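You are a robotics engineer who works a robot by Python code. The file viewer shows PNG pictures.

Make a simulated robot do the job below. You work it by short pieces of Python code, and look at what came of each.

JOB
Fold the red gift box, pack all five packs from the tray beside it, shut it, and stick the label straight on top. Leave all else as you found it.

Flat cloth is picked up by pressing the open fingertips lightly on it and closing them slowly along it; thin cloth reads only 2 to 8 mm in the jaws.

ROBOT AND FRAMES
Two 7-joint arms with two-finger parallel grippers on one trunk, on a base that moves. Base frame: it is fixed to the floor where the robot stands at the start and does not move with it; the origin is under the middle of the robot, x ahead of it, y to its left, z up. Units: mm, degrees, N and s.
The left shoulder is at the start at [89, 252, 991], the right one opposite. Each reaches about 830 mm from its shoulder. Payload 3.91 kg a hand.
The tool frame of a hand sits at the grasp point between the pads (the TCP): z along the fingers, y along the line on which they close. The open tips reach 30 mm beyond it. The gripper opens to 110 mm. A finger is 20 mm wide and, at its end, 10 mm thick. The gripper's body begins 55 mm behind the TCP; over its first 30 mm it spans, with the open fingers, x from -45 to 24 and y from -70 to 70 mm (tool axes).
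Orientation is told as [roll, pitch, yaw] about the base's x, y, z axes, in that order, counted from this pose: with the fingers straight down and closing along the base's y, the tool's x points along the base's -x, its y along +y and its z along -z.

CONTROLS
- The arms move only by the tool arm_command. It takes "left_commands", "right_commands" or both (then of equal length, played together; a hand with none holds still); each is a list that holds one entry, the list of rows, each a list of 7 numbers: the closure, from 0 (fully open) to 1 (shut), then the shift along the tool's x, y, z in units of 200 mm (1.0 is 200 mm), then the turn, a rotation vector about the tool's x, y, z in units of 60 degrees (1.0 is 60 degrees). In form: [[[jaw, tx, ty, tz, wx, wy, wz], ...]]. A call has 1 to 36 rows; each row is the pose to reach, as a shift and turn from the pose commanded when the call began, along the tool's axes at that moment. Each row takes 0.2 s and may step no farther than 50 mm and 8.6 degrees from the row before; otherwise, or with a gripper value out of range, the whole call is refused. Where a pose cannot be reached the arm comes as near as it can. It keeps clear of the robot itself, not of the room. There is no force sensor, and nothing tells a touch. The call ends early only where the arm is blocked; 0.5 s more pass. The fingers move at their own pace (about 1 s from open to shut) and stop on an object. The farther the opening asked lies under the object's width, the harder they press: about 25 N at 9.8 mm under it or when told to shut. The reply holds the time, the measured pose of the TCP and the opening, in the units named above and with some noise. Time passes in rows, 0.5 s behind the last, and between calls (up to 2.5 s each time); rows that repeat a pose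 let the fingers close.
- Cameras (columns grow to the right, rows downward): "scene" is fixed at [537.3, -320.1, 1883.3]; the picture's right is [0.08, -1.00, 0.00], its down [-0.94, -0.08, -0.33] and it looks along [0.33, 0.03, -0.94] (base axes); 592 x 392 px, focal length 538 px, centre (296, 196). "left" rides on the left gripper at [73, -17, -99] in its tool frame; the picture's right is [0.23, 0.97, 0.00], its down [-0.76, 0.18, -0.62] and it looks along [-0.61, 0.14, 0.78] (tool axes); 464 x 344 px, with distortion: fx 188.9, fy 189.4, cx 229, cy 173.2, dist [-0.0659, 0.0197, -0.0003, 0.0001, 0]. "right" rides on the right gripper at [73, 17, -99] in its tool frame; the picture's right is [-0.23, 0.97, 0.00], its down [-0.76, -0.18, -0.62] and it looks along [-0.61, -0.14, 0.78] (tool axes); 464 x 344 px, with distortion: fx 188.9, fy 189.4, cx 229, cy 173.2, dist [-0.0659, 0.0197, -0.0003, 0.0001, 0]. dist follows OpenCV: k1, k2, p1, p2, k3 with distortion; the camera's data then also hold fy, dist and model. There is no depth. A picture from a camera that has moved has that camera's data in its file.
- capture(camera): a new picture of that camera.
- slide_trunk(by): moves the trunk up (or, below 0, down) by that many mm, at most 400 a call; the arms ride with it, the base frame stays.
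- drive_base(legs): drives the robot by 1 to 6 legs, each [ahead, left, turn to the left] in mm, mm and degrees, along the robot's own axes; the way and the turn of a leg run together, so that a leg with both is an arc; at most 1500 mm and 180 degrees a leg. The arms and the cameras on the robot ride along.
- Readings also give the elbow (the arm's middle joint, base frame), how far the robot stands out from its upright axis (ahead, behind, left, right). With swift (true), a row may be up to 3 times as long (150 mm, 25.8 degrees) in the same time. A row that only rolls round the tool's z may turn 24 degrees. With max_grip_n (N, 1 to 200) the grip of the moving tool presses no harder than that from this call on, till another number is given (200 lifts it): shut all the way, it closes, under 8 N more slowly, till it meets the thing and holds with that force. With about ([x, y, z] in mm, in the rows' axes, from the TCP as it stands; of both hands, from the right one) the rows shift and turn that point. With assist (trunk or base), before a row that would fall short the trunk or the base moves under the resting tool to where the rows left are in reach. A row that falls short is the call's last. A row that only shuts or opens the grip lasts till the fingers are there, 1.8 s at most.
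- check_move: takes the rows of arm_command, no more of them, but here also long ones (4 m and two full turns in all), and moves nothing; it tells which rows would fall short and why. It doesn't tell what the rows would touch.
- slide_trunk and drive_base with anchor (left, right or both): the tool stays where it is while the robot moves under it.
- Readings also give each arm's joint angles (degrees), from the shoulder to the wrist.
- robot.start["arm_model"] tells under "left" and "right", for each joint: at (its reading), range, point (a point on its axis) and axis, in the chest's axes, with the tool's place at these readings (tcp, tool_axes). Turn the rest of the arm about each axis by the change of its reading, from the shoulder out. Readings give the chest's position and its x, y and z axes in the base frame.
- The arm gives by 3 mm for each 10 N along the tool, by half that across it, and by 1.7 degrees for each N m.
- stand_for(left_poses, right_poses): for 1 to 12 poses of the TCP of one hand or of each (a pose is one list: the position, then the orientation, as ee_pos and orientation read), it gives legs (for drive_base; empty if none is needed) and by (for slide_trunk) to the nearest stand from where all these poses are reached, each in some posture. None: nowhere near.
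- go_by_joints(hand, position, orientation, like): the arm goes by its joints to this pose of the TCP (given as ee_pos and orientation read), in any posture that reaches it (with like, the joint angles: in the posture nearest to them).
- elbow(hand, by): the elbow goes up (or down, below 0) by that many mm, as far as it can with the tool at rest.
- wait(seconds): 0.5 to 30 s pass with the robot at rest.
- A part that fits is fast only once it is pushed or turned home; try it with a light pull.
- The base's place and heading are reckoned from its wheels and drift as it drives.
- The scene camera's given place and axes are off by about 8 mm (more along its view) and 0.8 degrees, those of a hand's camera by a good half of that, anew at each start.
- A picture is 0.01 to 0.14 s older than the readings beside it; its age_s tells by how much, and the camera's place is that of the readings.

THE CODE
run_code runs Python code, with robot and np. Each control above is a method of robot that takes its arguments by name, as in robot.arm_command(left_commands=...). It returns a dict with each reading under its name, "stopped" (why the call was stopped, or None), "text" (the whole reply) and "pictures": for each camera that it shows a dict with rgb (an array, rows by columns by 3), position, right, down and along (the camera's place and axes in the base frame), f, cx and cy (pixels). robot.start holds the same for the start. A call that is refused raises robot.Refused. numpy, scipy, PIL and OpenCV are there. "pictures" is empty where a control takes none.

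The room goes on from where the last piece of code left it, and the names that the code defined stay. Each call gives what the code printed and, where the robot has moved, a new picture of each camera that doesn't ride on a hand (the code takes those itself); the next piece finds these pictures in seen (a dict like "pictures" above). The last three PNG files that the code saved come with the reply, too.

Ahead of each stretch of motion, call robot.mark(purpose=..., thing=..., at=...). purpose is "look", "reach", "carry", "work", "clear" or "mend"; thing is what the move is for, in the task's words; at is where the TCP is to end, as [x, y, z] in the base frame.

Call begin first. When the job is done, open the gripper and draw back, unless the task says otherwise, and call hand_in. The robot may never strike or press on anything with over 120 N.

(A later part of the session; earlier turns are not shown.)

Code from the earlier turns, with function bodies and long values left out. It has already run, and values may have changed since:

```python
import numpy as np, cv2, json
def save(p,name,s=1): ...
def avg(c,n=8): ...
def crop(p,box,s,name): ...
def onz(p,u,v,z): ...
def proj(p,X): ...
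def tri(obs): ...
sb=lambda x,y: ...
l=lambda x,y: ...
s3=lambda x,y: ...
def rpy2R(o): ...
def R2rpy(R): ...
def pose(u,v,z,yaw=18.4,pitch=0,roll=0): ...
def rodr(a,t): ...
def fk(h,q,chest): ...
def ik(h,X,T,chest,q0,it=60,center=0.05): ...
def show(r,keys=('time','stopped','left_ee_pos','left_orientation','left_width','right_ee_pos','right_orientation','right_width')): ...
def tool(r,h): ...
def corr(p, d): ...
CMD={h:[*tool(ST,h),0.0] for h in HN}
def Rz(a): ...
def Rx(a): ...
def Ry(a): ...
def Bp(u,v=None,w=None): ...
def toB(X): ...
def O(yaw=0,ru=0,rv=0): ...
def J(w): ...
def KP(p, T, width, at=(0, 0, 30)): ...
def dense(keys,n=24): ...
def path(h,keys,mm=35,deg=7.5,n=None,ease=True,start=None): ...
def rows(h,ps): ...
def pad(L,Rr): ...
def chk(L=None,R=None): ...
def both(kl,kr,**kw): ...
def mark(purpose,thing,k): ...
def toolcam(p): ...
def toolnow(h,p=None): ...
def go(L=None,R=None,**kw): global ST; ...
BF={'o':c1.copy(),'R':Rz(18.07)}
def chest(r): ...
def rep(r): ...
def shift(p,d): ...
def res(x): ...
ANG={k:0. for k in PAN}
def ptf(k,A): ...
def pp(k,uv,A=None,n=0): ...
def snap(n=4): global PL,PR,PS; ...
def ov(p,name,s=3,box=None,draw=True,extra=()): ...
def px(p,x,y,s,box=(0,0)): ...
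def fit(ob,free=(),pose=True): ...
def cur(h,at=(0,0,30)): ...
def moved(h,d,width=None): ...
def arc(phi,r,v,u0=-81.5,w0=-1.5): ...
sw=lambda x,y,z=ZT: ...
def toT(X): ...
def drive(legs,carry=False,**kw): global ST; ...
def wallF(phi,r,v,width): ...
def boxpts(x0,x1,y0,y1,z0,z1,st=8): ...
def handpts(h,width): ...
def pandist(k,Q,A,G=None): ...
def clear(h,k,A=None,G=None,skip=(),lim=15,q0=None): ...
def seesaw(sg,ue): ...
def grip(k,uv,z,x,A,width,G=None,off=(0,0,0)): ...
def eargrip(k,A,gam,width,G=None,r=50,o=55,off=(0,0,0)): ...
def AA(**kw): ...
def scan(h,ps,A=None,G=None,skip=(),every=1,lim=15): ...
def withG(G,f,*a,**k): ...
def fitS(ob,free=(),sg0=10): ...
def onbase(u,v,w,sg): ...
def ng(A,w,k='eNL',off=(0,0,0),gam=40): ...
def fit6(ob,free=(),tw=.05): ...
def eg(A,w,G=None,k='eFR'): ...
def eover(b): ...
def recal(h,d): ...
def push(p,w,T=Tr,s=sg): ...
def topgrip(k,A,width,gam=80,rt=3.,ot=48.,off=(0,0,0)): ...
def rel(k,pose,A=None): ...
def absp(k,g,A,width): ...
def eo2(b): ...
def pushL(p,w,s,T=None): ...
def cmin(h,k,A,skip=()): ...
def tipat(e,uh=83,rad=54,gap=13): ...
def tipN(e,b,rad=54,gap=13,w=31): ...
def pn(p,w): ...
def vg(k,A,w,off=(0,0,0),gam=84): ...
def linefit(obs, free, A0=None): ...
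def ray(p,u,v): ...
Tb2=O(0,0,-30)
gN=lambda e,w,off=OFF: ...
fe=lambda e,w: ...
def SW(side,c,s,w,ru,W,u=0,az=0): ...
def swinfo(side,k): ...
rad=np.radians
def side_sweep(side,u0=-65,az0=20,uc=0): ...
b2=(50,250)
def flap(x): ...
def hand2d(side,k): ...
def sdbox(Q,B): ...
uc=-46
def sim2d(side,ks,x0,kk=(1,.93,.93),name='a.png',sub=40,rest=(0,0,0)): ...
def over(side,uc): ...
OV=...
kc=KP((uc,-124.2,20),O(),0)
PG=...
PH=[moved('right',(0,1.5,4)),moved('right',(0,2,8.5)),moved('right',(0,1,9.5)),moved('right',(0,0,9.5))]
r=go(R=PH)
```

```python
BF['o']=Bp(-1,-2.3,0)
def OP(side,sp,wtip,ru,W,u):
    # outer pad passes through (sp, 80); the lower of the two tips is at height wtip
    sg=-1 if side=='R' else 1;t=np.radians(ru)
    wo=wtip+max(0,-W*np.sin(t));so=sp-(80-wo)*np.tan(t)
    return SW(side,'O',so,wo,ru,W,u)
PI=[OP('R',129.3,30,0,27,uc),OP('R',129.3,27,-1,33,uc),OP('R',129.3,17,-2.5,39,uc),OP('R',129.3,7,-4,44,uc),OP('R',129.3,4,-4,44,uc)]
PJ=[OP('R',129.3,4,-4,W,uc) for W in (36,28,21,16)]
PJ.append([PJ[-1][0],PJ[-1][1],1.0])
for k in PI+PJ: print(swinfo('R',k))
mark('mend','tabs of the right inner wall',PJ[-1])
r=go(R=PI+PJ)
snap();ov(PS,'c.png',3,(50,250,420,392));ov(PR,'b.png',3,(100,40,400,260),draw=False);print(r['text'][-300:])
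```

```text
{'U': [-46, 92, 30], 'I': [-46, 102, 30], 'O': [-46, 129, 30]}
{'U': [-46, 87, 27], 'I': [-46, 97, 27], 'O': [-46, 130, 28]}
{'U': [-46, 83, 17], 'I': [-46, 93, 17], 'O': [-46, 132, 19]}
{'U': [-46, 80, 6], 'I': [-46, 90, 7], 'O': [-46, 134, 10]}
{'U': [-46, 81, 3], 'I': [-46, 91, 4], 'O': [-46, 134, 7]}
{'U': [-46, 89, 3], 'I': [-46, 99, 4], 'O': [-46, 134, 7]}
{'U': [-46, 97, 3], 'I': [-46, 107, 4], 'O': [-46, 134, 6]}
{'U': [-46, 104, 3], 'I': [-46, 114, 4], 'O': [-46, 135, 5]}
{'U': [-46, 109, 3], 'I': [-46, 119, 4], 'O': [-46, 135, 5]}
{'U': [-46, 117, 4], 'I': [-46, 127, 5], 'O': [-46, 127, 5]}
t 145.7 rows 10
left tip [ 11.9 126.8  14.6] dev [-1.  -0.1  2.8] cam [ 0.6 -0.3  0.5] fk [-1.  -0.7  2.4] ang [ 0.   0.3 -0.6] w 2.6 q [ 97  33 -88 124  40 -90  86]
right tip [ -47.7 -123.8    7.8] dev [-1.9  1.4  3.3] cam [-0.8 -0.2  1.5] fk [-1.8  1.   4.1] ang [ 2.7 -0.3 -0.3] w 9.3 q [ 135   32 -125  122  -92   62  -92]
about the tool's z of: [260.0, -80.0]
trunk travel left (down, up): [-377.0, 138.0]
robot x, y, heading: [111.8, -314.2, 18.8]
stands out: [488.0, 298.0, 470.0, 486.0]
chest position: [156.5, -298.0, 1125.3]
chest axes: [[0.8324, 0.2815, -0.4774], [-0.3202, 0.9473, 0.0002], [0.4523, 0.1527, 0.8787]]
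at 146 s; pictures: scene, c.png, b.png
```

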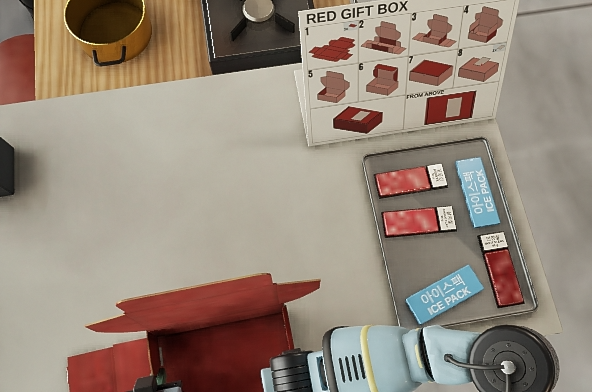

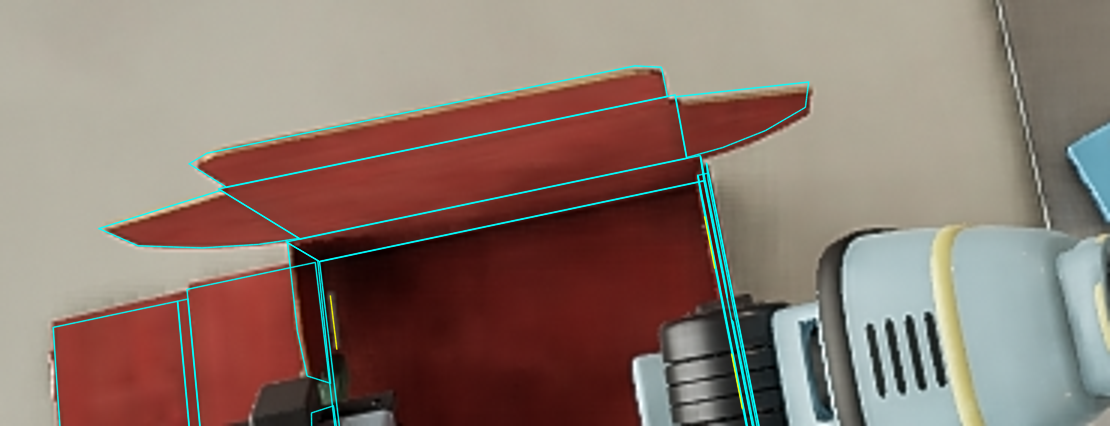

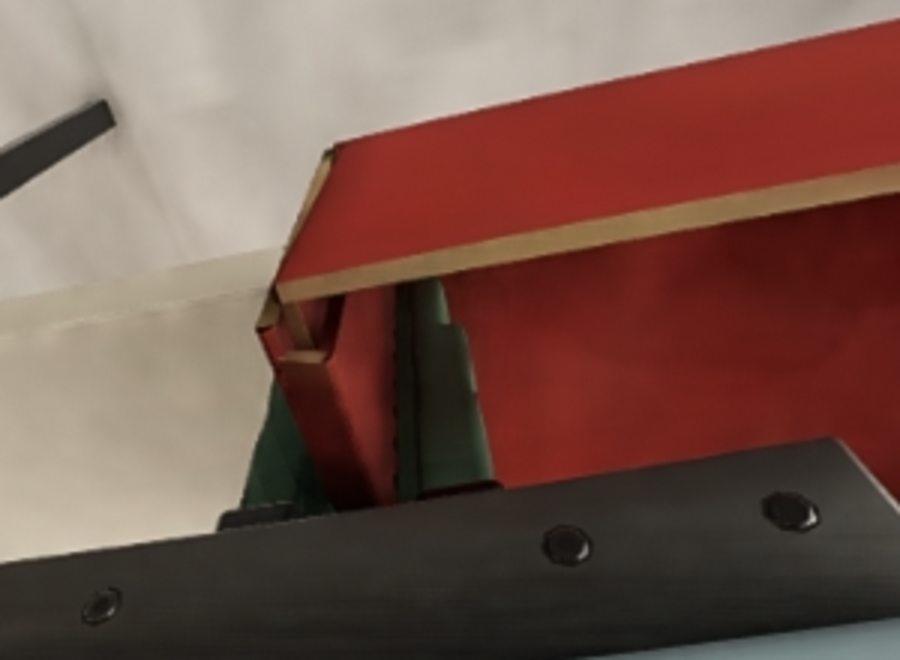

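```python
PK=[KP((uc-.5,-124.3,w),O(0,ru,0),0) for w,ru in ((4,-1.5),(0,0),(-4,0),(-8,0))]
mark('work','tabs of the right inner wall',PK[-1])
r=go(R=PK)
snap();ov(PS,'c.png',3,(50,250,420,392));ov(PR,'b.png',3,(100,40,400,260),draw=False)
```

```text
t 147.0 rows 4
left tip [ 11.1 126.8  14.8] dev [-1.7 -0.2  3. ] cam [-1.6 -1.5  1.9] fk [-1.6 -2.5  2.6] ang [ 0.   0.3 -0.5] w 2.6 q [ 97  33 -88 124  40 -90  86]
right tip [ -47.6 -123.8    5. ] dev [-1.3  0.5 13. ] cam [ 0.3  0.7 10. ] fk [-0.9 -0.9 11.7] ang [ 0.1 -0.4 -0.4] w 9.1 q [ 134   33 -125  121  -92   61  -92]
at 147 s; pictures: scene, c.png, b.png
```

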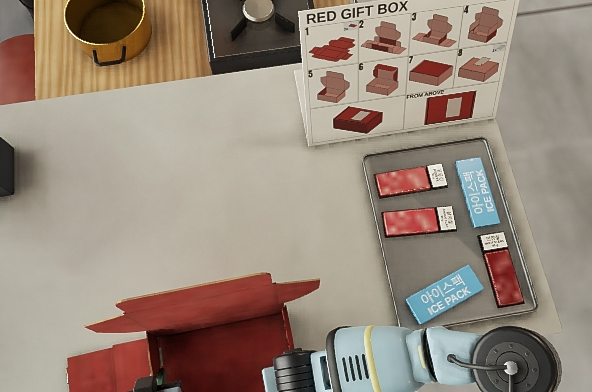

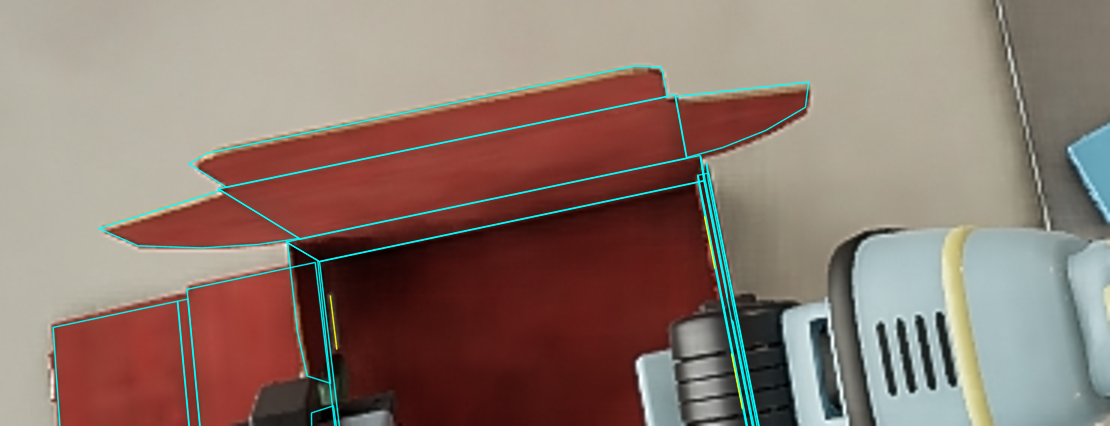

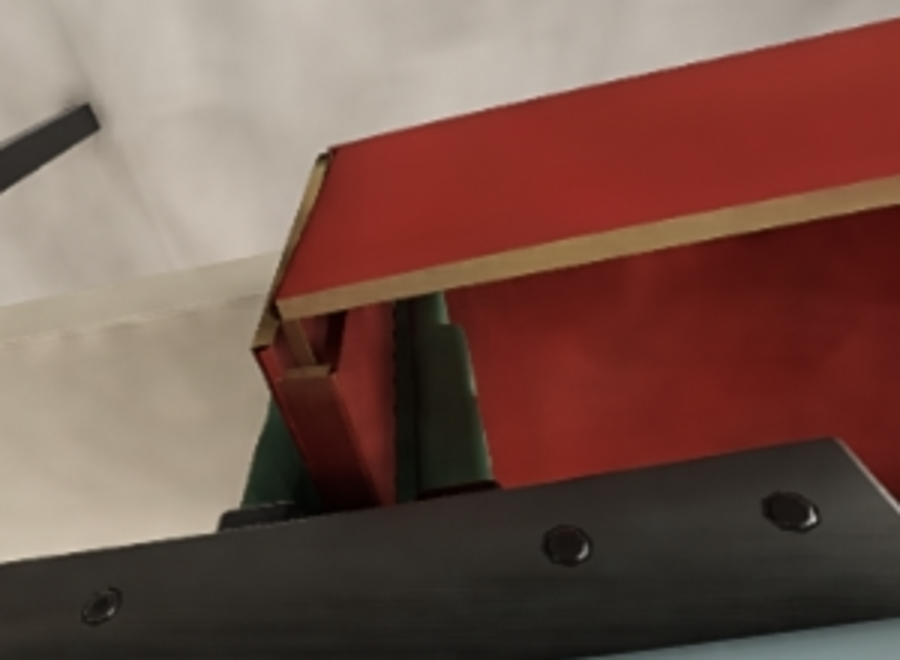

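```python
snap(12)
q=dict(PR);q['rgb']=np.clip((PR['rgb']/255.)**.55*255,0,255).astype(np.uint8)
bb=(170,120,250,215)
ex=[((-78,-140,81),(-78,-105,81)),((-74,-140,81),(-74,-105,81)),((-78,-124,60),(-78,-124,90)),((-87,-135,77),(-87,-100,77))]
ov(q,'b.png',10,bb,draw=False,extra=ex);ov(q,'a.png',10,bb,draw=False);ov(PS,'c.png',8,(260,290,320,360),draw=False)
print(toB(PR['position']))
```

```text
[-117.  -105.1  128.3]
at 147 s; pictures: b.png, a.png, c.png
```

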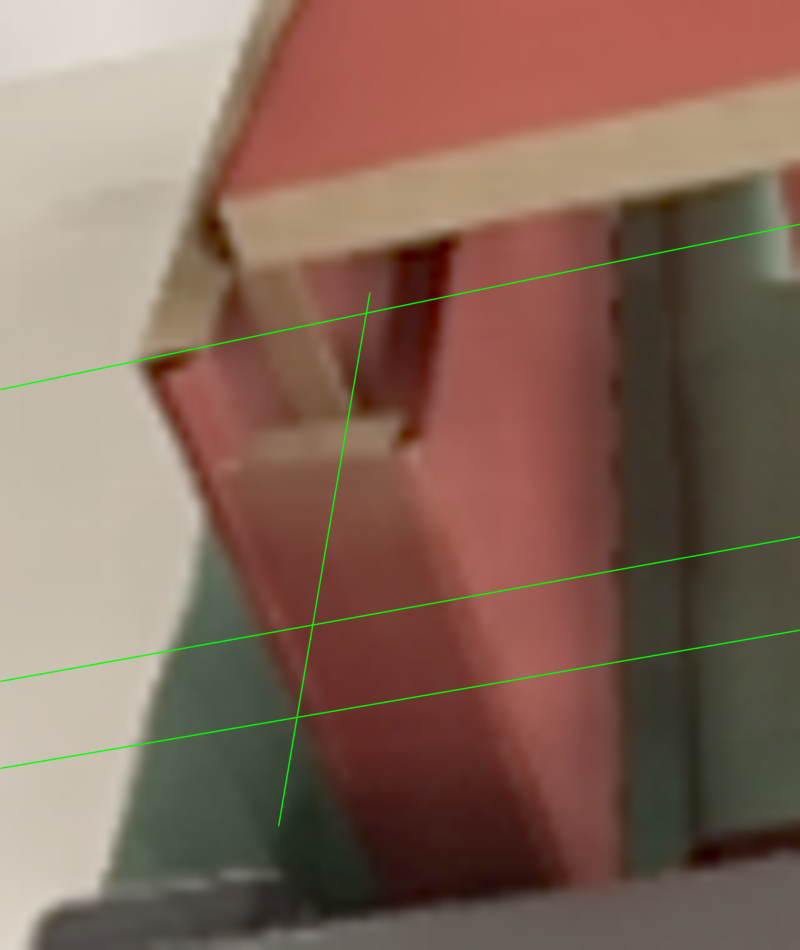

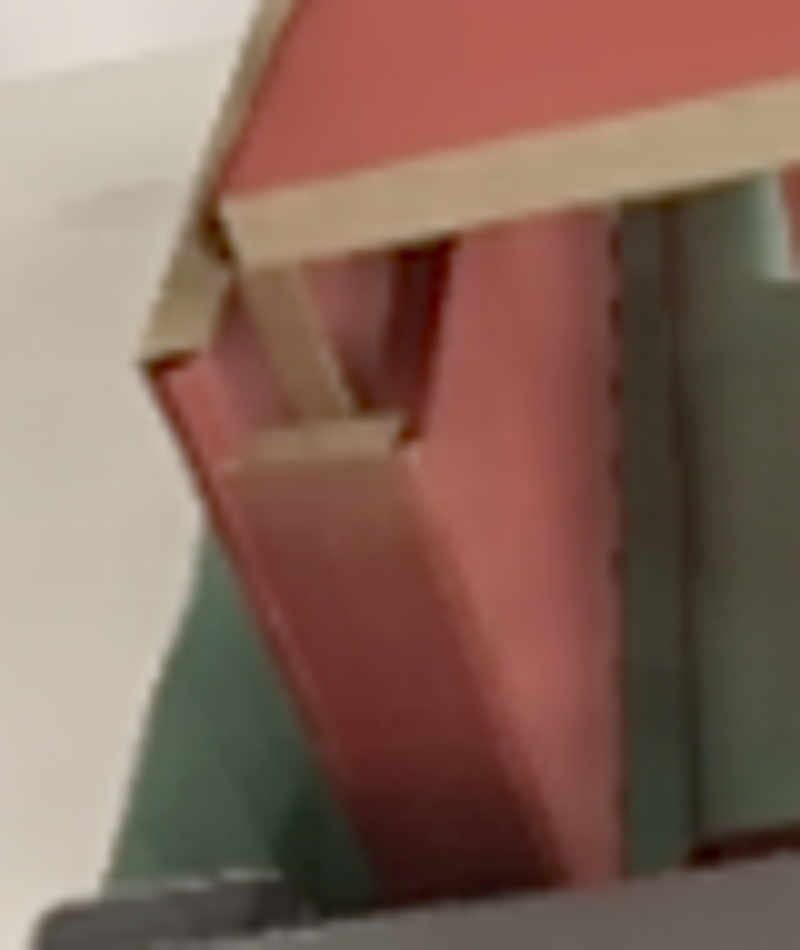

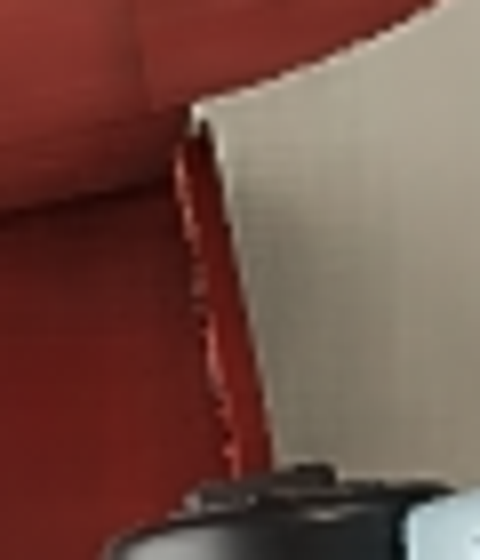

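```python
PL_=[KP((uc-.5,-124.3,w),O(),W) for w,W in ((-2,0),(4,0),(5,14),(8,20),(20,22))]
mark('clear','right inner wall of the box',PL_[-1])
r=go(R=PL_)
snap(8)
q=dict(PR);q['rgb']=np.clip((PR['rgb']/255.)**.55*255,0,255).astype(np.uint8)
ov(q,'b.png',7,(150,80,290,215),draw=False);ov(PS,'c.png',8,(260,290,320,360),draw=False)
```

```text
t 148.5 rows 5
left tip [ 11.5 126.5  14.8] dev [-1.4 -0.4  3. ] cam [-0.7 -0.5  1.8] fk [-1.3 -0.9  2.8] ang [ 0.   0.3 -0.6] w 2.6 q [ 98  33 -87 125  41 -91  86]
right tip [ -47.9 -123.    20.2] dev [-1.4  1.1  0.2] cam [-0.2 -0.1  0.1] fk [-1.   1.4  1.5] ang [ 0.3 -0.1 -0.2] w 22.1 q [ 139   34 -125  123  -88   61  -94]
at 149 s; pictures: scene, b.png, c.png
```

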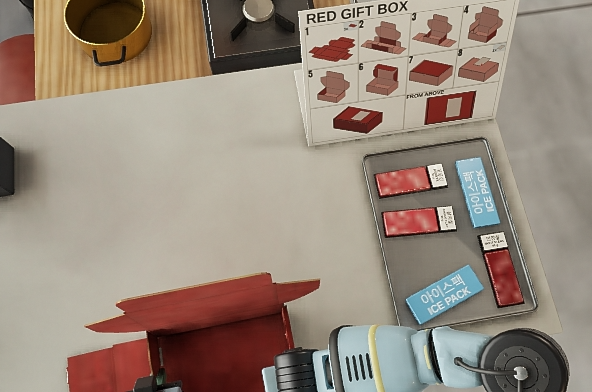

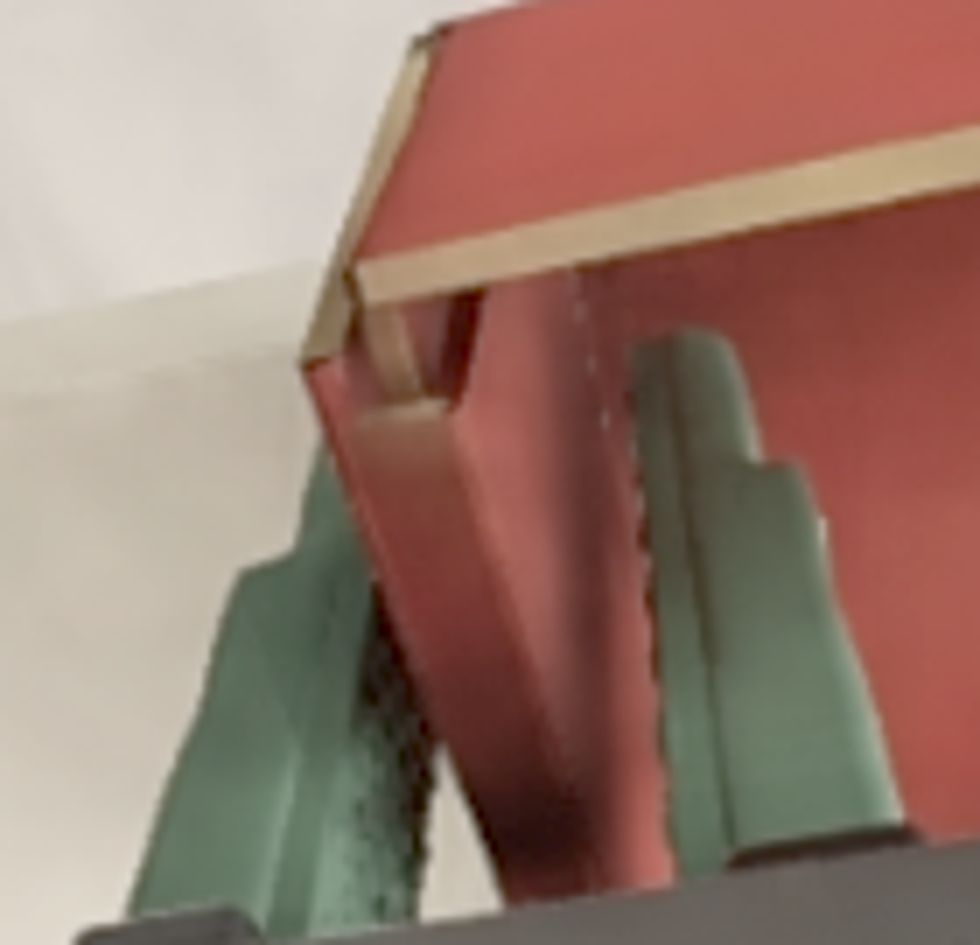

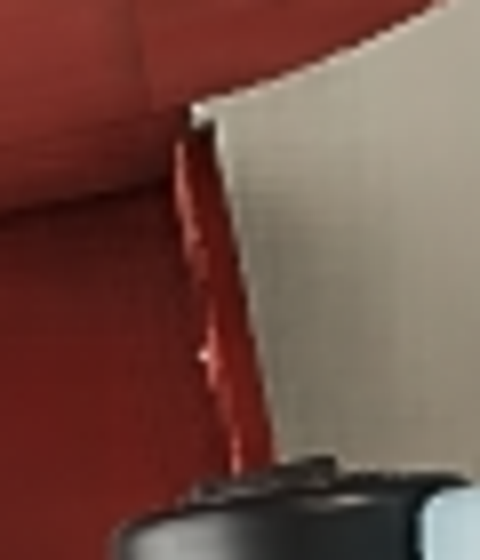

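```python
PM=[KP((u,-124.3,w),O(),W) for u,w,W in ((-34,22,22),(-10,22,22),(6,20,17),(10,18,9),(10,18,0),(10,14,0),(10,10,0),(10,13,0))]
mark('work','right side wall of the box',PM[-1])
r=go(R=PM)
snap(8)
ov(PR,'b.png',2);ov(PS,'c.png',3,(50,250,420,392))
```

```text
t 151.0 rows 8
left tip [ 13.  127.7  15.2] dev [0.1 0.5 3.4] cam [-0.2 -1.2  1.9] fk [-0.  -0.7  3.4] ang [0.1 0.4 0. ] w 2.8 q [ 97  33 -88 124  40 -91  87]
right tip [   8.4 -124.7   20.9] dev [-1.6 -0.4  7.9] cam [-0.   1.   5.8] fk [-0.8  0.9  8. ] ang [0.1 0.  0.3] w 9.0 q [ 135   32 -123  110  -84   62 -105]
at 151 s; pictures: scene, b.png, c.png
```

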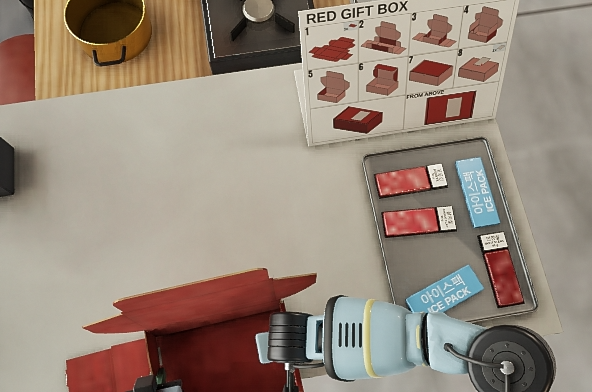

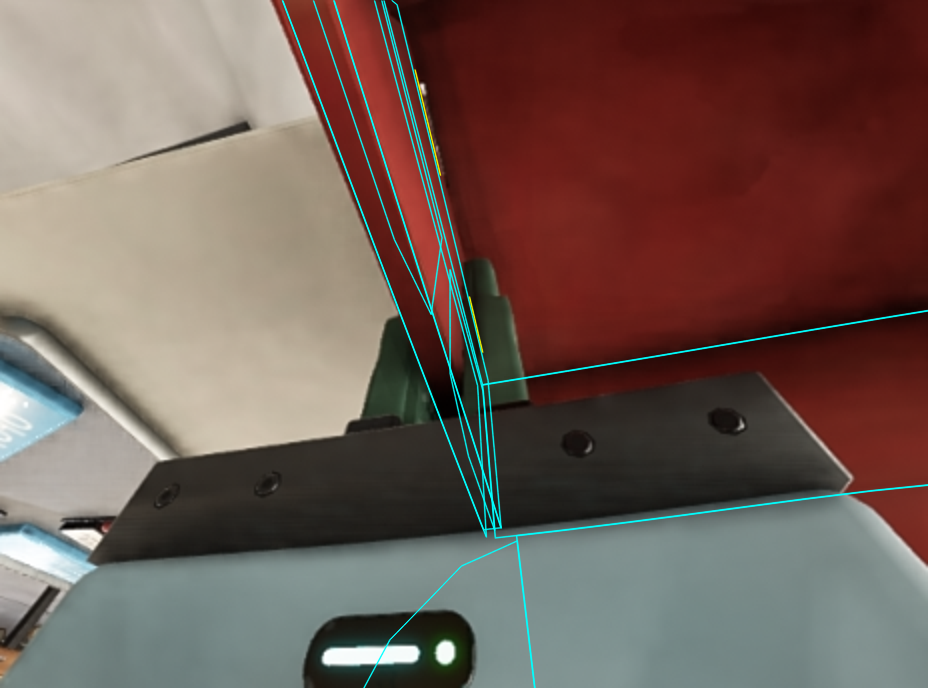

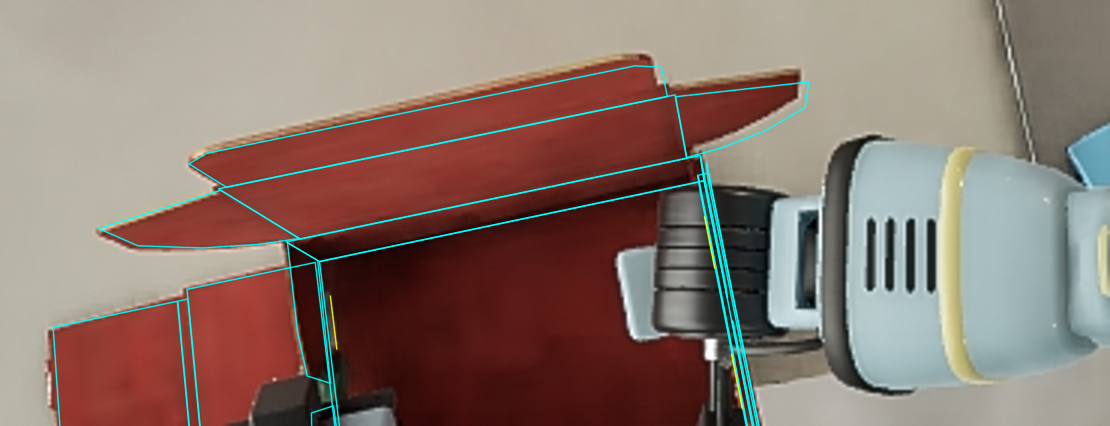

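```python
ov(PS,'c.png',5,(50,255,340,392),draw=False);ov(PL,'a.png',2)
```

```text
at 151 s; pictures: c.png, a.png
```

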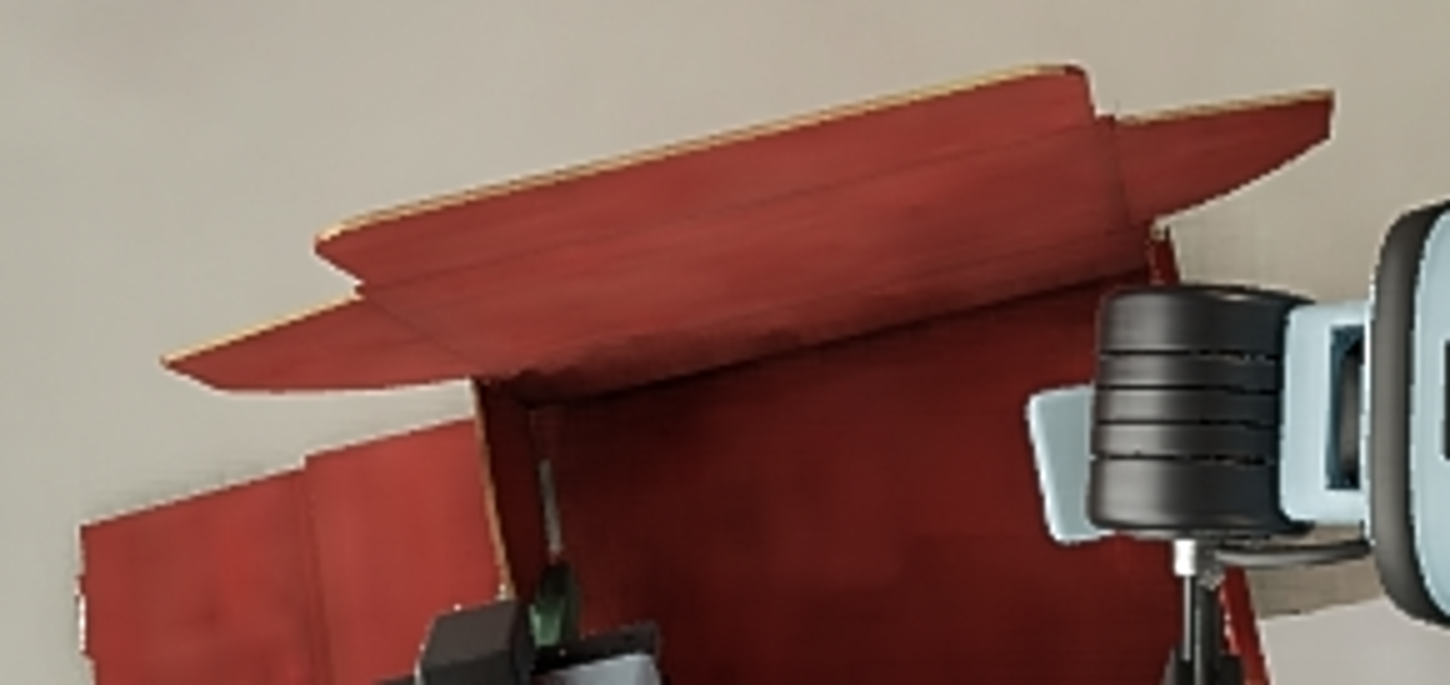

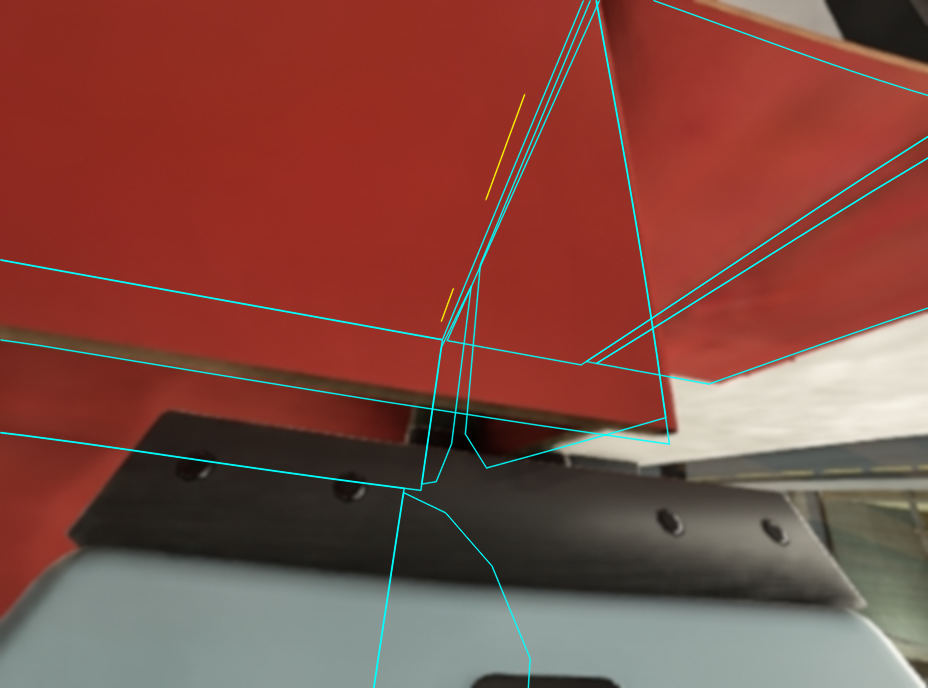

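```python
bs=(50,255)
fit([('wR',(288,-186.7),px(PS,1332,96,5,bs)),('wL',(288,186.7),px(PS,163,362,5,bs)),('iwL',(75.5,292),px(PS,82,526,5,bs)),('swL',(81.5,208),px(PS,305,458,5,bs)),('base',(59.4,120.2),px(PS,544,461,5,bs)),('back',(161,124.3),px(PS,472,380,5,bs)),('back',(161,-124.3),px(PS,1163,229,5,bs)),('iwL',(75.5,292),px(PL,712,384,2)),('front',(-160,124.3),px(PL,677,432,2))],['back','front'])
print(cur('left'),cur('right'))
T20=O(0,0,-20);We=46
def nearC(f,o=50):
    t=rad(f);hu_=-81.5-72/np.tan(rad(ANG['front']))
    return KP((hu_+o*np.sin(t)-1.5*np.cos(t),124.3+o*np.cos(t)+1.5*np.sin(t),72),T20,We,(10,We/2,-2))
def farC(f,o=50):
    t=rad(f);hu_=81.5+48/np.tan(rad(ANG['back']))
    return KP((hu_-o*np.sin(t)+1.5*np.cos(t),124.3+o*np.cos(t)+1.5*np.sin(t),48),T20,We,(-10,We/2,30))
c=cur('left')
e0=[KP((c[0],c[1],14.5),Tb2,0),KP((c[0],c[1]-2,16),Tb2,12),KP((c[0]-4,c[1]-9,24),O(0,0,-28),28),KP((c[0]-14,c[1]-16,35),O(0,0,-24),42)]
PN=e0[1:]+[nearC(f) for f in (90,106,124,142,157,165,166,156,138,118,100,86,78)]
print([toB(k[0]+30*k[1][:,2]).round() for k in PN])
AN=[AA(eFL=76)]*3+[AA(eNL=f,eFL=76) for f in (90,106,124,142,157,165,166,156,138,118,100,86,82)]
scan('left',PN,A=AN,skip=('eNL',),lim=12,every=3)
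print([toB(farC(f)[0]+30*T20[:,2]).round() for f in (70,90,165)],clear('left',farC(166),AA(eFL=166),skip=('eFL',),lim=25))
chk(L=PN)
```

```text
moved [3.2 0.2 0. ] turn 0.95 o [ 559.2 -193.8  803.2] yaw 17.0 {'back': np.float64(86.6), 'front': np.float64(83.9)} res [ 1.3  0.5 -0.9 -0.   0.4 -0.2  0.4 -0.   0.4  0.6 -0.2 -0.6 -0.7 -1.5  0.2 -0.4  0.   0.1]
[ 11.9 126.7  11.9] [   4.7 -124.6   13. ]
[array([ 12., 125.,  16.]), array([  8., 118.,  24.]), array([ -2., 111.,  35.]), array([-19., 103.,  45.]), array([-20.,  89.,  45.]), array([-27.,  75.,  45.]), array([-37.,  63.,  45.]), array([-48.,  56.,  45.]), array([-55.,  53.,  45.]), array([-55.,  53.,  45.]), array([-47.,  56.,  45.]), array([-34.,  65.,  45.]), array([-24.,  79.,  45.]), array([-19.,  94.,  45.]), array([-19., 106.,  45.]), array([-20., 113.,  45.])]
l 0 {'fin-base': 11, 'fin-eFL': 0, 'fin-swL': 11, 'body-eNL': 0} q[102  33 -93 124  42 -88  90] err0 mg20
l 1 {'fin-eFL': 0, 'body-eNL': 10} q[107  31 -96 123  47 -87  93] err0 mg21
l 2 {'fin-eFL': 4} q[112  30 -97 123  55 -86  94] err0 mg21
l 3 {} q[115  28 -98 123  62 -85  96] err0 mg21
l 6 {} q[ 119   20 -101  122   64  -85  103] err0 mg22
l 9 {'fin-front': 11} q[ 120   17 -103  124   65  -84  108] err0 mg20
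l 12 {} q[ 119   23 -102  122   64  -83  100] err0 mg22
l 15 {} q[ 118   30 -101  124   63  -83   97] err0 mg20
[array([ 29., 120.,  45.]), array([ 25., 103.,  45.]), array([61., 53., 45.])] {'fin-back': 14, 'body-lid': 15, 'body-wL': 15}
CHECK every row is in reach
at 151 s; pictures: scene
```

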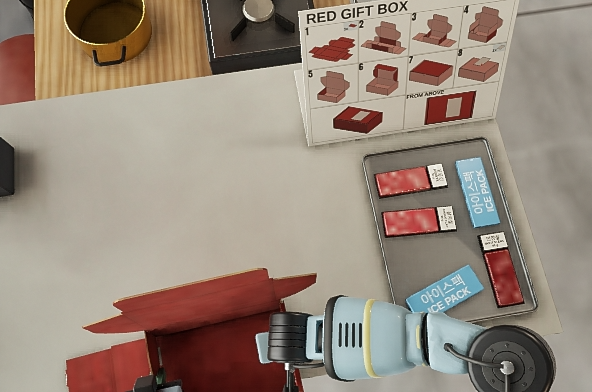

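```python
PN=e0[1:]+[nearC(f) for f in (90,106,124,142,157,165,166,156,138,118,100,86,76,66)]
mark('work','near left ear of the box',PN[-1])
r=go(L=PN)
ANG.update(eNL=82,eFL=74)
snap();ov(PS,'c.png',3,(50,250,420,392));ov(PL,'a.png',2)
```

```text
t 154.7 rows 17
left tip [-25.  125.2  46.2] dev [-1.4  2.3  0.8] cam [ 0.6  0.5 -0.5] fk [-0.6  2.6  0.9] ang [-0.  -0.4 -0.5] w 46.4 q [102  32 -84 126  56 -96  89]
right tip [   3.2 -124.9   20.8] dev [-1.6 -0.4  7.8] cam [0.1 1.  5.8] fk [-1.   2.   7.8] ang [ 0.3 -0.1  0.1] w 9.0 q [ 135   32 -123  111  -85   62 -105]
at 155 s; pictures: scene, c.png, a.png
```

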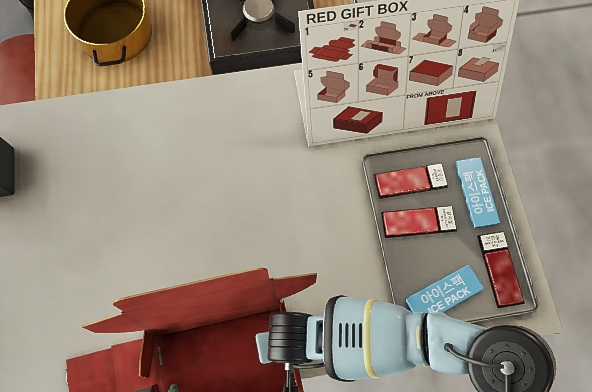

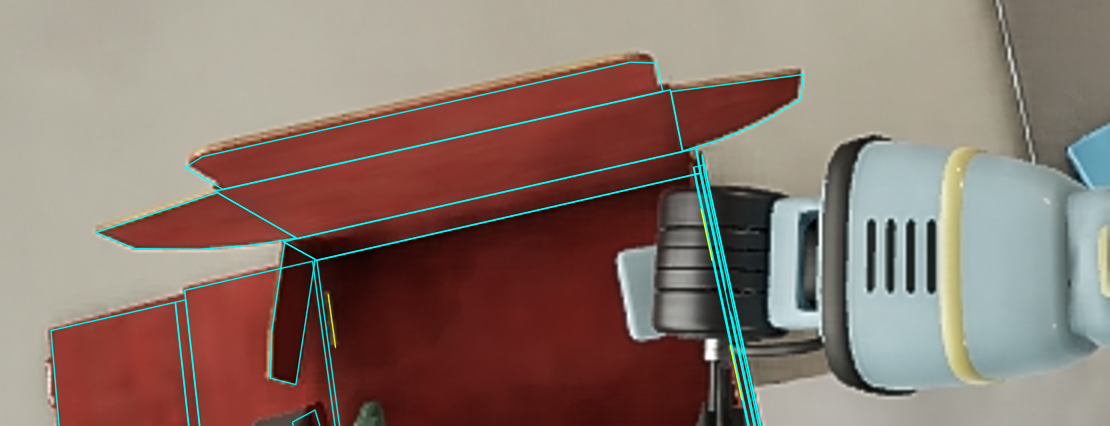

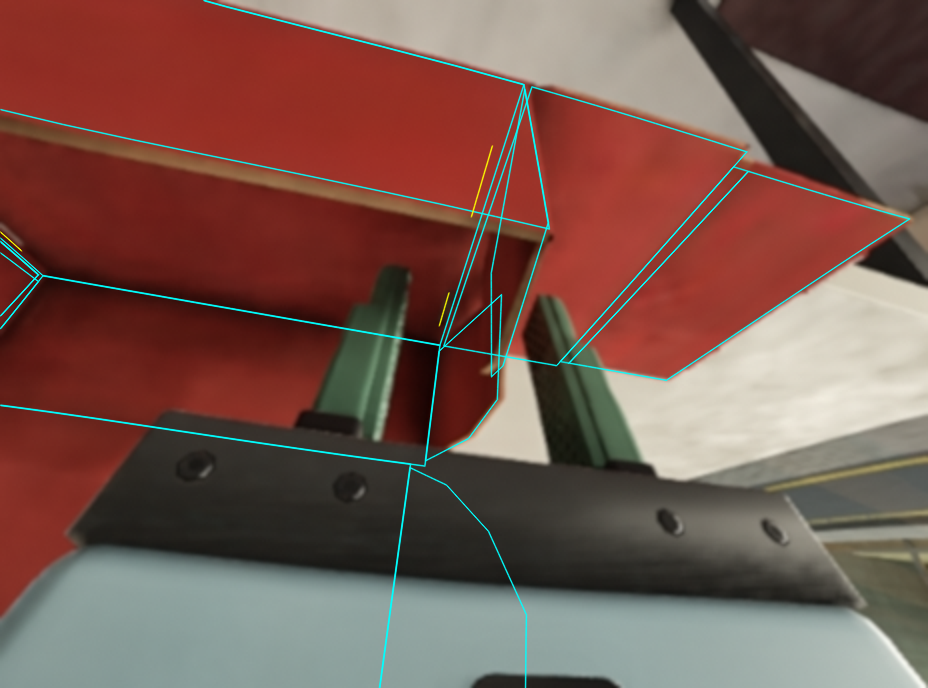

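```python
ANG.update(front=86,eNL=83)
recal('left',(-.5,1.5,.3))
c=cur('left')
PO=[KP((-12,129,45),T20,We),KP((10,130,45),T20,We),farC(66)]+[farC(f) for f in (80,98,116,134,150,161,166,166.5,156,138,118,100,86,74)]
print('edge',[round(-toT(Bp(0,v,0))[0],1) for v in (-292,0,292)])
uL=-58
kS=SW('L','U',281,-17,50,30,uL,27);kS0=[kS[0]-30*kS[1][:,2]+BF['R']@[0,5,0],kS[1],kS[2]]
x1=KP((18,122,72),O(0,0,-19),We);x2=KP((2,135,100),O(0,-4,-16),42)
PP=path('left',[x1,x2,SW('L','U',228,74,28,30,-52,17),kS0],start=PO[-1])
scan('left',PO+PP+[kS],A=[AA(eFL=74)]*3+[AA(eFL=f) for f in (80,98,116,134,150,161,166,166.5,156,138,118,100,86,82)]+[AA(eFL=82)]*(len(PP)+1),lim=12,every=4)
chk(L=PO+PP+[kS])
```

```text
edge [np.float64(-61.0), np.float64(-45.1), np.float64(-29.3)]
l 0 {} q[111  33 -93 124  61 -88  91] err0 mg20
l 1 {'fin-eFL': 5} q[114  32 -95 120  62 -84  88] err0 mg24
l 2 {'fin-eFL': 0} q[115  30 -96 115  63 -82  86] err0 mg29
l 3 {'fin-eFL': 0} q[115  28 -97 115  64 -83  88] err0 mg29
l 4 {'fin-eFL': 0} q[116  26 -97 114  64 -83  89] err0 mg30
l 5 {'fin-eFL': 0} q[116  23 -98 111  65 -82  90] err0 mg33
l 6 {'fin-eFL': 0} q[116  20 -98 108  65 -82  89] err0 mg33
l 7 {'fin-eFL': 0} q[116  19 -98 105  66 -81  88] err0 mg34
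l 8 {'fin-eFL': 0} q[116  18 -97 102  66 -81  86] err0 mg34
l 9 {'fin-eFL': 0} q[116  17 -97 101  66 -81  86] err0 mg34
l 10 {'fin-eFL': 0} q[116  17 -97 101  66 -81  86] err0 mg34
l 11 {'fin-eFL': 0} q[116  18 -97 103  66 -81  87] err0 mg34
l 12 {'fin-eFL': 0} q[117  20 -98 107  65 -82  89] err0 mg33
l 13 {'fin-eFL': 0} q[117  23 -98 111  65 -82  90] err0 mg33
l 14 {'fin-eFL': 0} q[117  25 -98 113  64 -82  90] err0 mg31
l 15 {'fin-eFL': 0} q[117  27 -98 115  64 -82  89] err0 mg29
l 16 {'fin-eFL': 2} q[116  29 -98 115  64 -81  88] err0 mg29
l 17 {'fin-eFL': 5} q[118  30 -97 117  67 -82  88] err0 mg27
l 20 {} q[116  49 -90 126  78 -75  83] err0 mg18
l 24 {} q[ 95  79 -83 129  92 -49  62] err0 mg15
l 25 {'fin-iwL': 9} q[ 88  84 -83 126  98 -37  51] err0 mg18
l 26 {'fin-iwL': 7} q[ 81  87 -83 123 113 -28  32] err0 mg21
l 27 {'fin-iwL': 10} q[ 75  88 -82 120 125 -24  18] err0 mg24
l 28 {'fin-iwL': 1} q[ 72  82 -80 119 116 -22  27] err0 mg25
CHECK every row is in reach
at 155 s; pictures: scene
```

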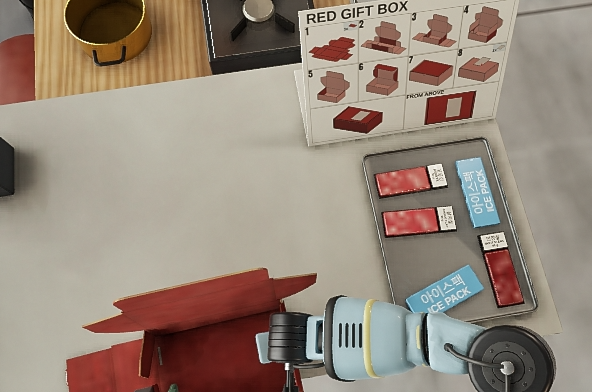

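```python
uL=-51
kS=SW('L','U',281,-17,50,30,uL,27);kS0=[kS[0]-30*kS[1][:,2]+BF['R']@[0,6,0],kS[1],kS[2]]
PP=path('left',[x1,x2,SW('L','U',232,78,28,30,-48,17),kS0],start=PO[-1])
print([clear('left',k,AA(eFL=82),lim=16) for k in PP[-4:]+[kS]])
mark('work','far left ear of the box',PO[-1])
r=go(L=PO)
mark('reach','left side wall of the box',kS0)
r=go(L=PP)
ANG.update(eFL=82)
snap();ov(PS,'c.png',3,(50,250,420,392));ov(PL,'a.png',2)
```

```text
['{}', "{'fin-iwL': 10}", "{'fin-iwL': 8}", "{'fin-iwL': 11}", "{'fin-table': 12, 'fin-iwL': 1}"]
t 158.5 rows 17
left tip [ 26.1 115.4  44.4] dev [-1.4 -1.  -0.3] cam [-2.1 -2.5 -1. ] fk [-2.5 -0.9 -0.1] ang [-0.  -0.4 -0.5] w 46.4 q [104  29 -84 116  58 -92  82]
right tip [   3.5 -124.9   20.8] dev [-1.4 -0.5  7.8] cam [-1.   0.5  5. ] fk [-1.7  2.1  7.2] ang [ 0.3 -0.3 -0.2] w 8.9 q [ 135   32 -123  111  -85   62 -104]
t 161.2 rows 11
left tip [-66.7 320.9 -17.5] dev [ 2.2 -0.8 -0.7] cam [ 2.3 -1.8 -1.5] fk [1.9 0.2 0.8] ang [-0.  -0.1 -0.4] w 30.0 q [ 67  86 -72 119 124 -26  19]
right tip [   3.5 -124.9   20.8] dev [-1.4 -0.5  7.8] cam [-0.9  0.5  4.9] fk [-1.6  2.4  7.3] ang [ 0.3 -0.3 -0.2] w 8.9 q [ 135   32 -123  111  -85   62 -104]
at 161 s; pictures: scene, c.png, a.png
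```

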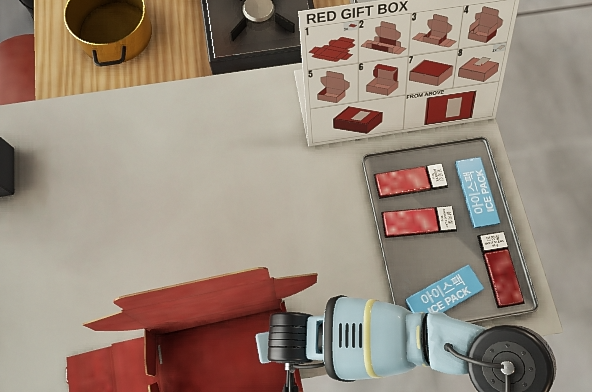

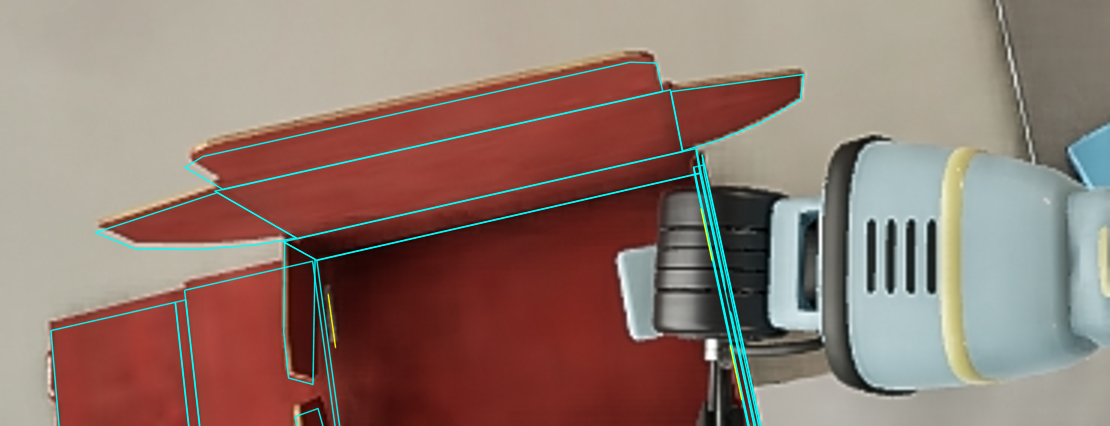

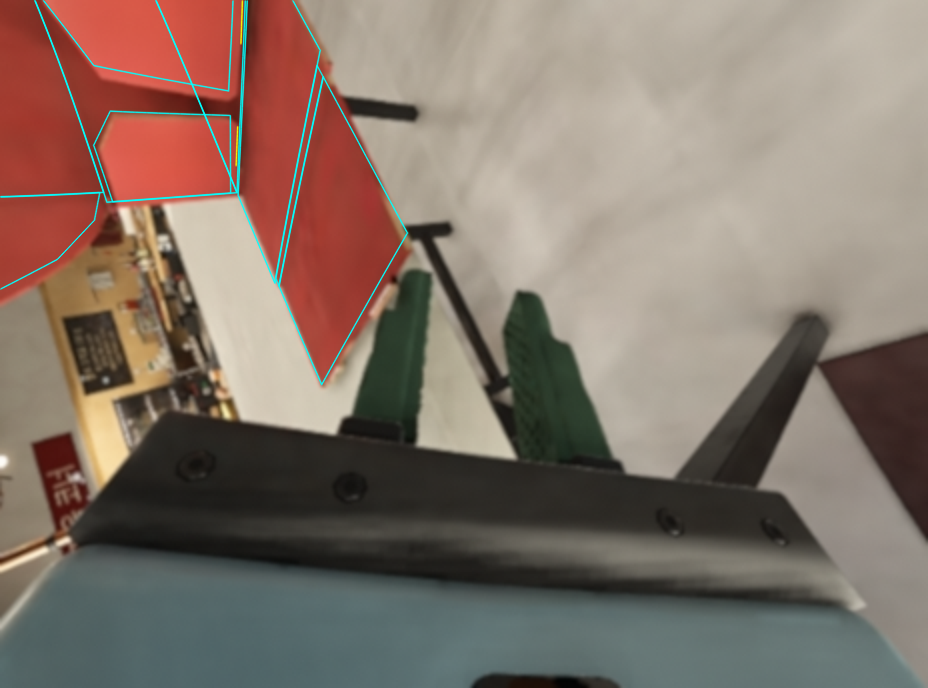

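```python
obs=[('wR',(288,-186.7),px(PS,803,72,3,b2)),('wL',(288,186.7),px(PS,99,225,3,b2)),('iwL',(75.5,292),px(PS,49,321,3,b2)),('swL',(81.5,208),px(PS,183,283,3,b2)),
('iwL',(-75.5,292),px(PL,411,251,2)),('iwL',(75.5,292),px(PL,324,386,2)),('swL',(-81.5,208),px(PL,330,65,2)),('eNL',(-86,199.6),px(PL,231,100,2)),('eNL',(-143,199.6),px(PL,101,78,2)),('eFL',(142.5,199.6),px(PL,111,113,2)),('swL',(81.5,127),px(PL,240,196,2))]
fit(obs,['back','front','eNL','eFL'])
G=fit6(obs,[])
recal('left',(2.1,-.9,-.5))
ov(PL,'a.png',2);print(swinfo('L',CMD['left']),'edge',[round(-toT(Bp(0,v,0))[0],1) for v in (-292,0,292)])
```

```text
moved [-0.8  2.5  0. ] turn -1.1 o [ 557.7 -191.6  803.2] yaw 15.9 {'back': np.float64(86.1), 'front': np.float64(86.7), 'eNL': np.float64(81.1), 'eFL': np.float64(84.0)} res [-0.   2.5 -2.  -0.4 -0.3  0.6 -0.3  0.7 -2.2 -0.3 -1.8  1.  -4.1  0.   0.8 -0.3 -0.4  0.1 -1.   0.3 -1.   0.7]
shift [-0.2 -0.5 -0.2] rot [-0.4 -0.  -0.1] {} res [-0.2  2.9 -2.1 -0.2  0.5  0.3  0.3  0.6 -0.3 -0.8 -0.7  0.1 -2.5  0.3  1.6 -0.4  1.   0.2  0.2  0.3 -0.5  0.3]
{'U': [-64, 303, 2], 'I': [-67, 309, -6], 'O': [-76, 326, -29]} edge [np.float64(-54.4), np.float64(-44.1), np.float64(-33.9)]
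at 161 s; pictures: a.png
```

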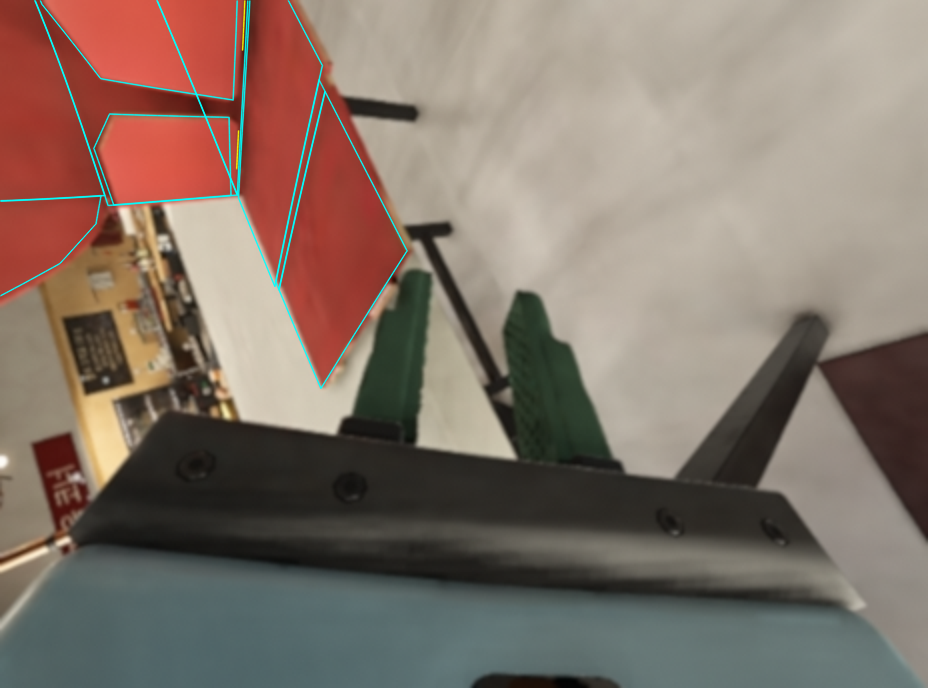

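```python
uL=-55
S2,A2,_,_,_,_=side_sweep('L',u0=uL,az0=27,uc=-50)
k_a=SW('L','U',300,-6,50,30,uL-9,27);kS=SW('L','U',281,-20,50,30,uL,27)
LFl=((251,68,50,33,-53,17),(230,87,51,39,-52,12),(206,102,52,46,-50,7),(180,113,53,53,-49,3),(153,122,53,59,-48,0))
liftL=[SW('L','U',s,w,ru,W,u,az) for s,w,ru,W,u,az in LFl]
PQ=[k_a]+path('left',[kS],mm=14,ease=False,start=k_a)+S2[:5]+path('left',liftL,mm=20,deg=6,ease=False,start=S2[4])
scan('left',PQ,skip=('iwL','swL','stL'),lim=12,every=4)
r_=chk(L=PQ)
if 'every row is in reach' in r_['text']:
    mark('work','left side wall of the box',PQ[-1])
    r=go(L=PQ)
    ANG.update(swL=75,stL=7,iwL=7,eNL=88,eFL=88)
    snap();ov(PS,'c.png',3,(50,250,420,392));ov(PL,'a.png',2)
```

```text
l 0 {} q[ 64  85 -70 118 124 -27  19] err0 mg26
l 2 {'fin-table': 12} q[ 61  81 -67 117 116 -26  26] err0 mg27
l 3 {'fin-table': 12} q[ 60  81 -65 118 115 -27  28] err0 mg26
l 4 {} q[ 59  82 -63 119 114 -27  29] err0 mg25
l 8 {} q[ 63  80 -53 121 114 -42  33] err0 mg23
l 12 {} q[ 66  67 -45 119 112 -59  35] err0 mg25
l 14 {} q[ 68  59 -44 118 109 -64  38] err0 mg26
CHECK every row is in reach
t 164.6 rows 15
left tip [-47.9 174.4  90.9] dev [ 0.4 -2.3  0.4] cam [ 0.4 -2.7 -0.3] fk [-0.1 -1.1  1.1] ang [-0.1  0.1 -0.6] w 59.4 q [ 86  65 -66 118 117 -55  33]
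right tip [   7.  -127.6   20.7] dev [-1.2 -0.6  7.7] cam [-0.8  0.3  4.8] fk [-1.3  2.2  7.4] ang [ 0.2 -0.3 -0.3] w 8.9 q [ 135   32 -123  111  -85   62 -104]
at 165 s; pictures: scene, c.png, a.png
```

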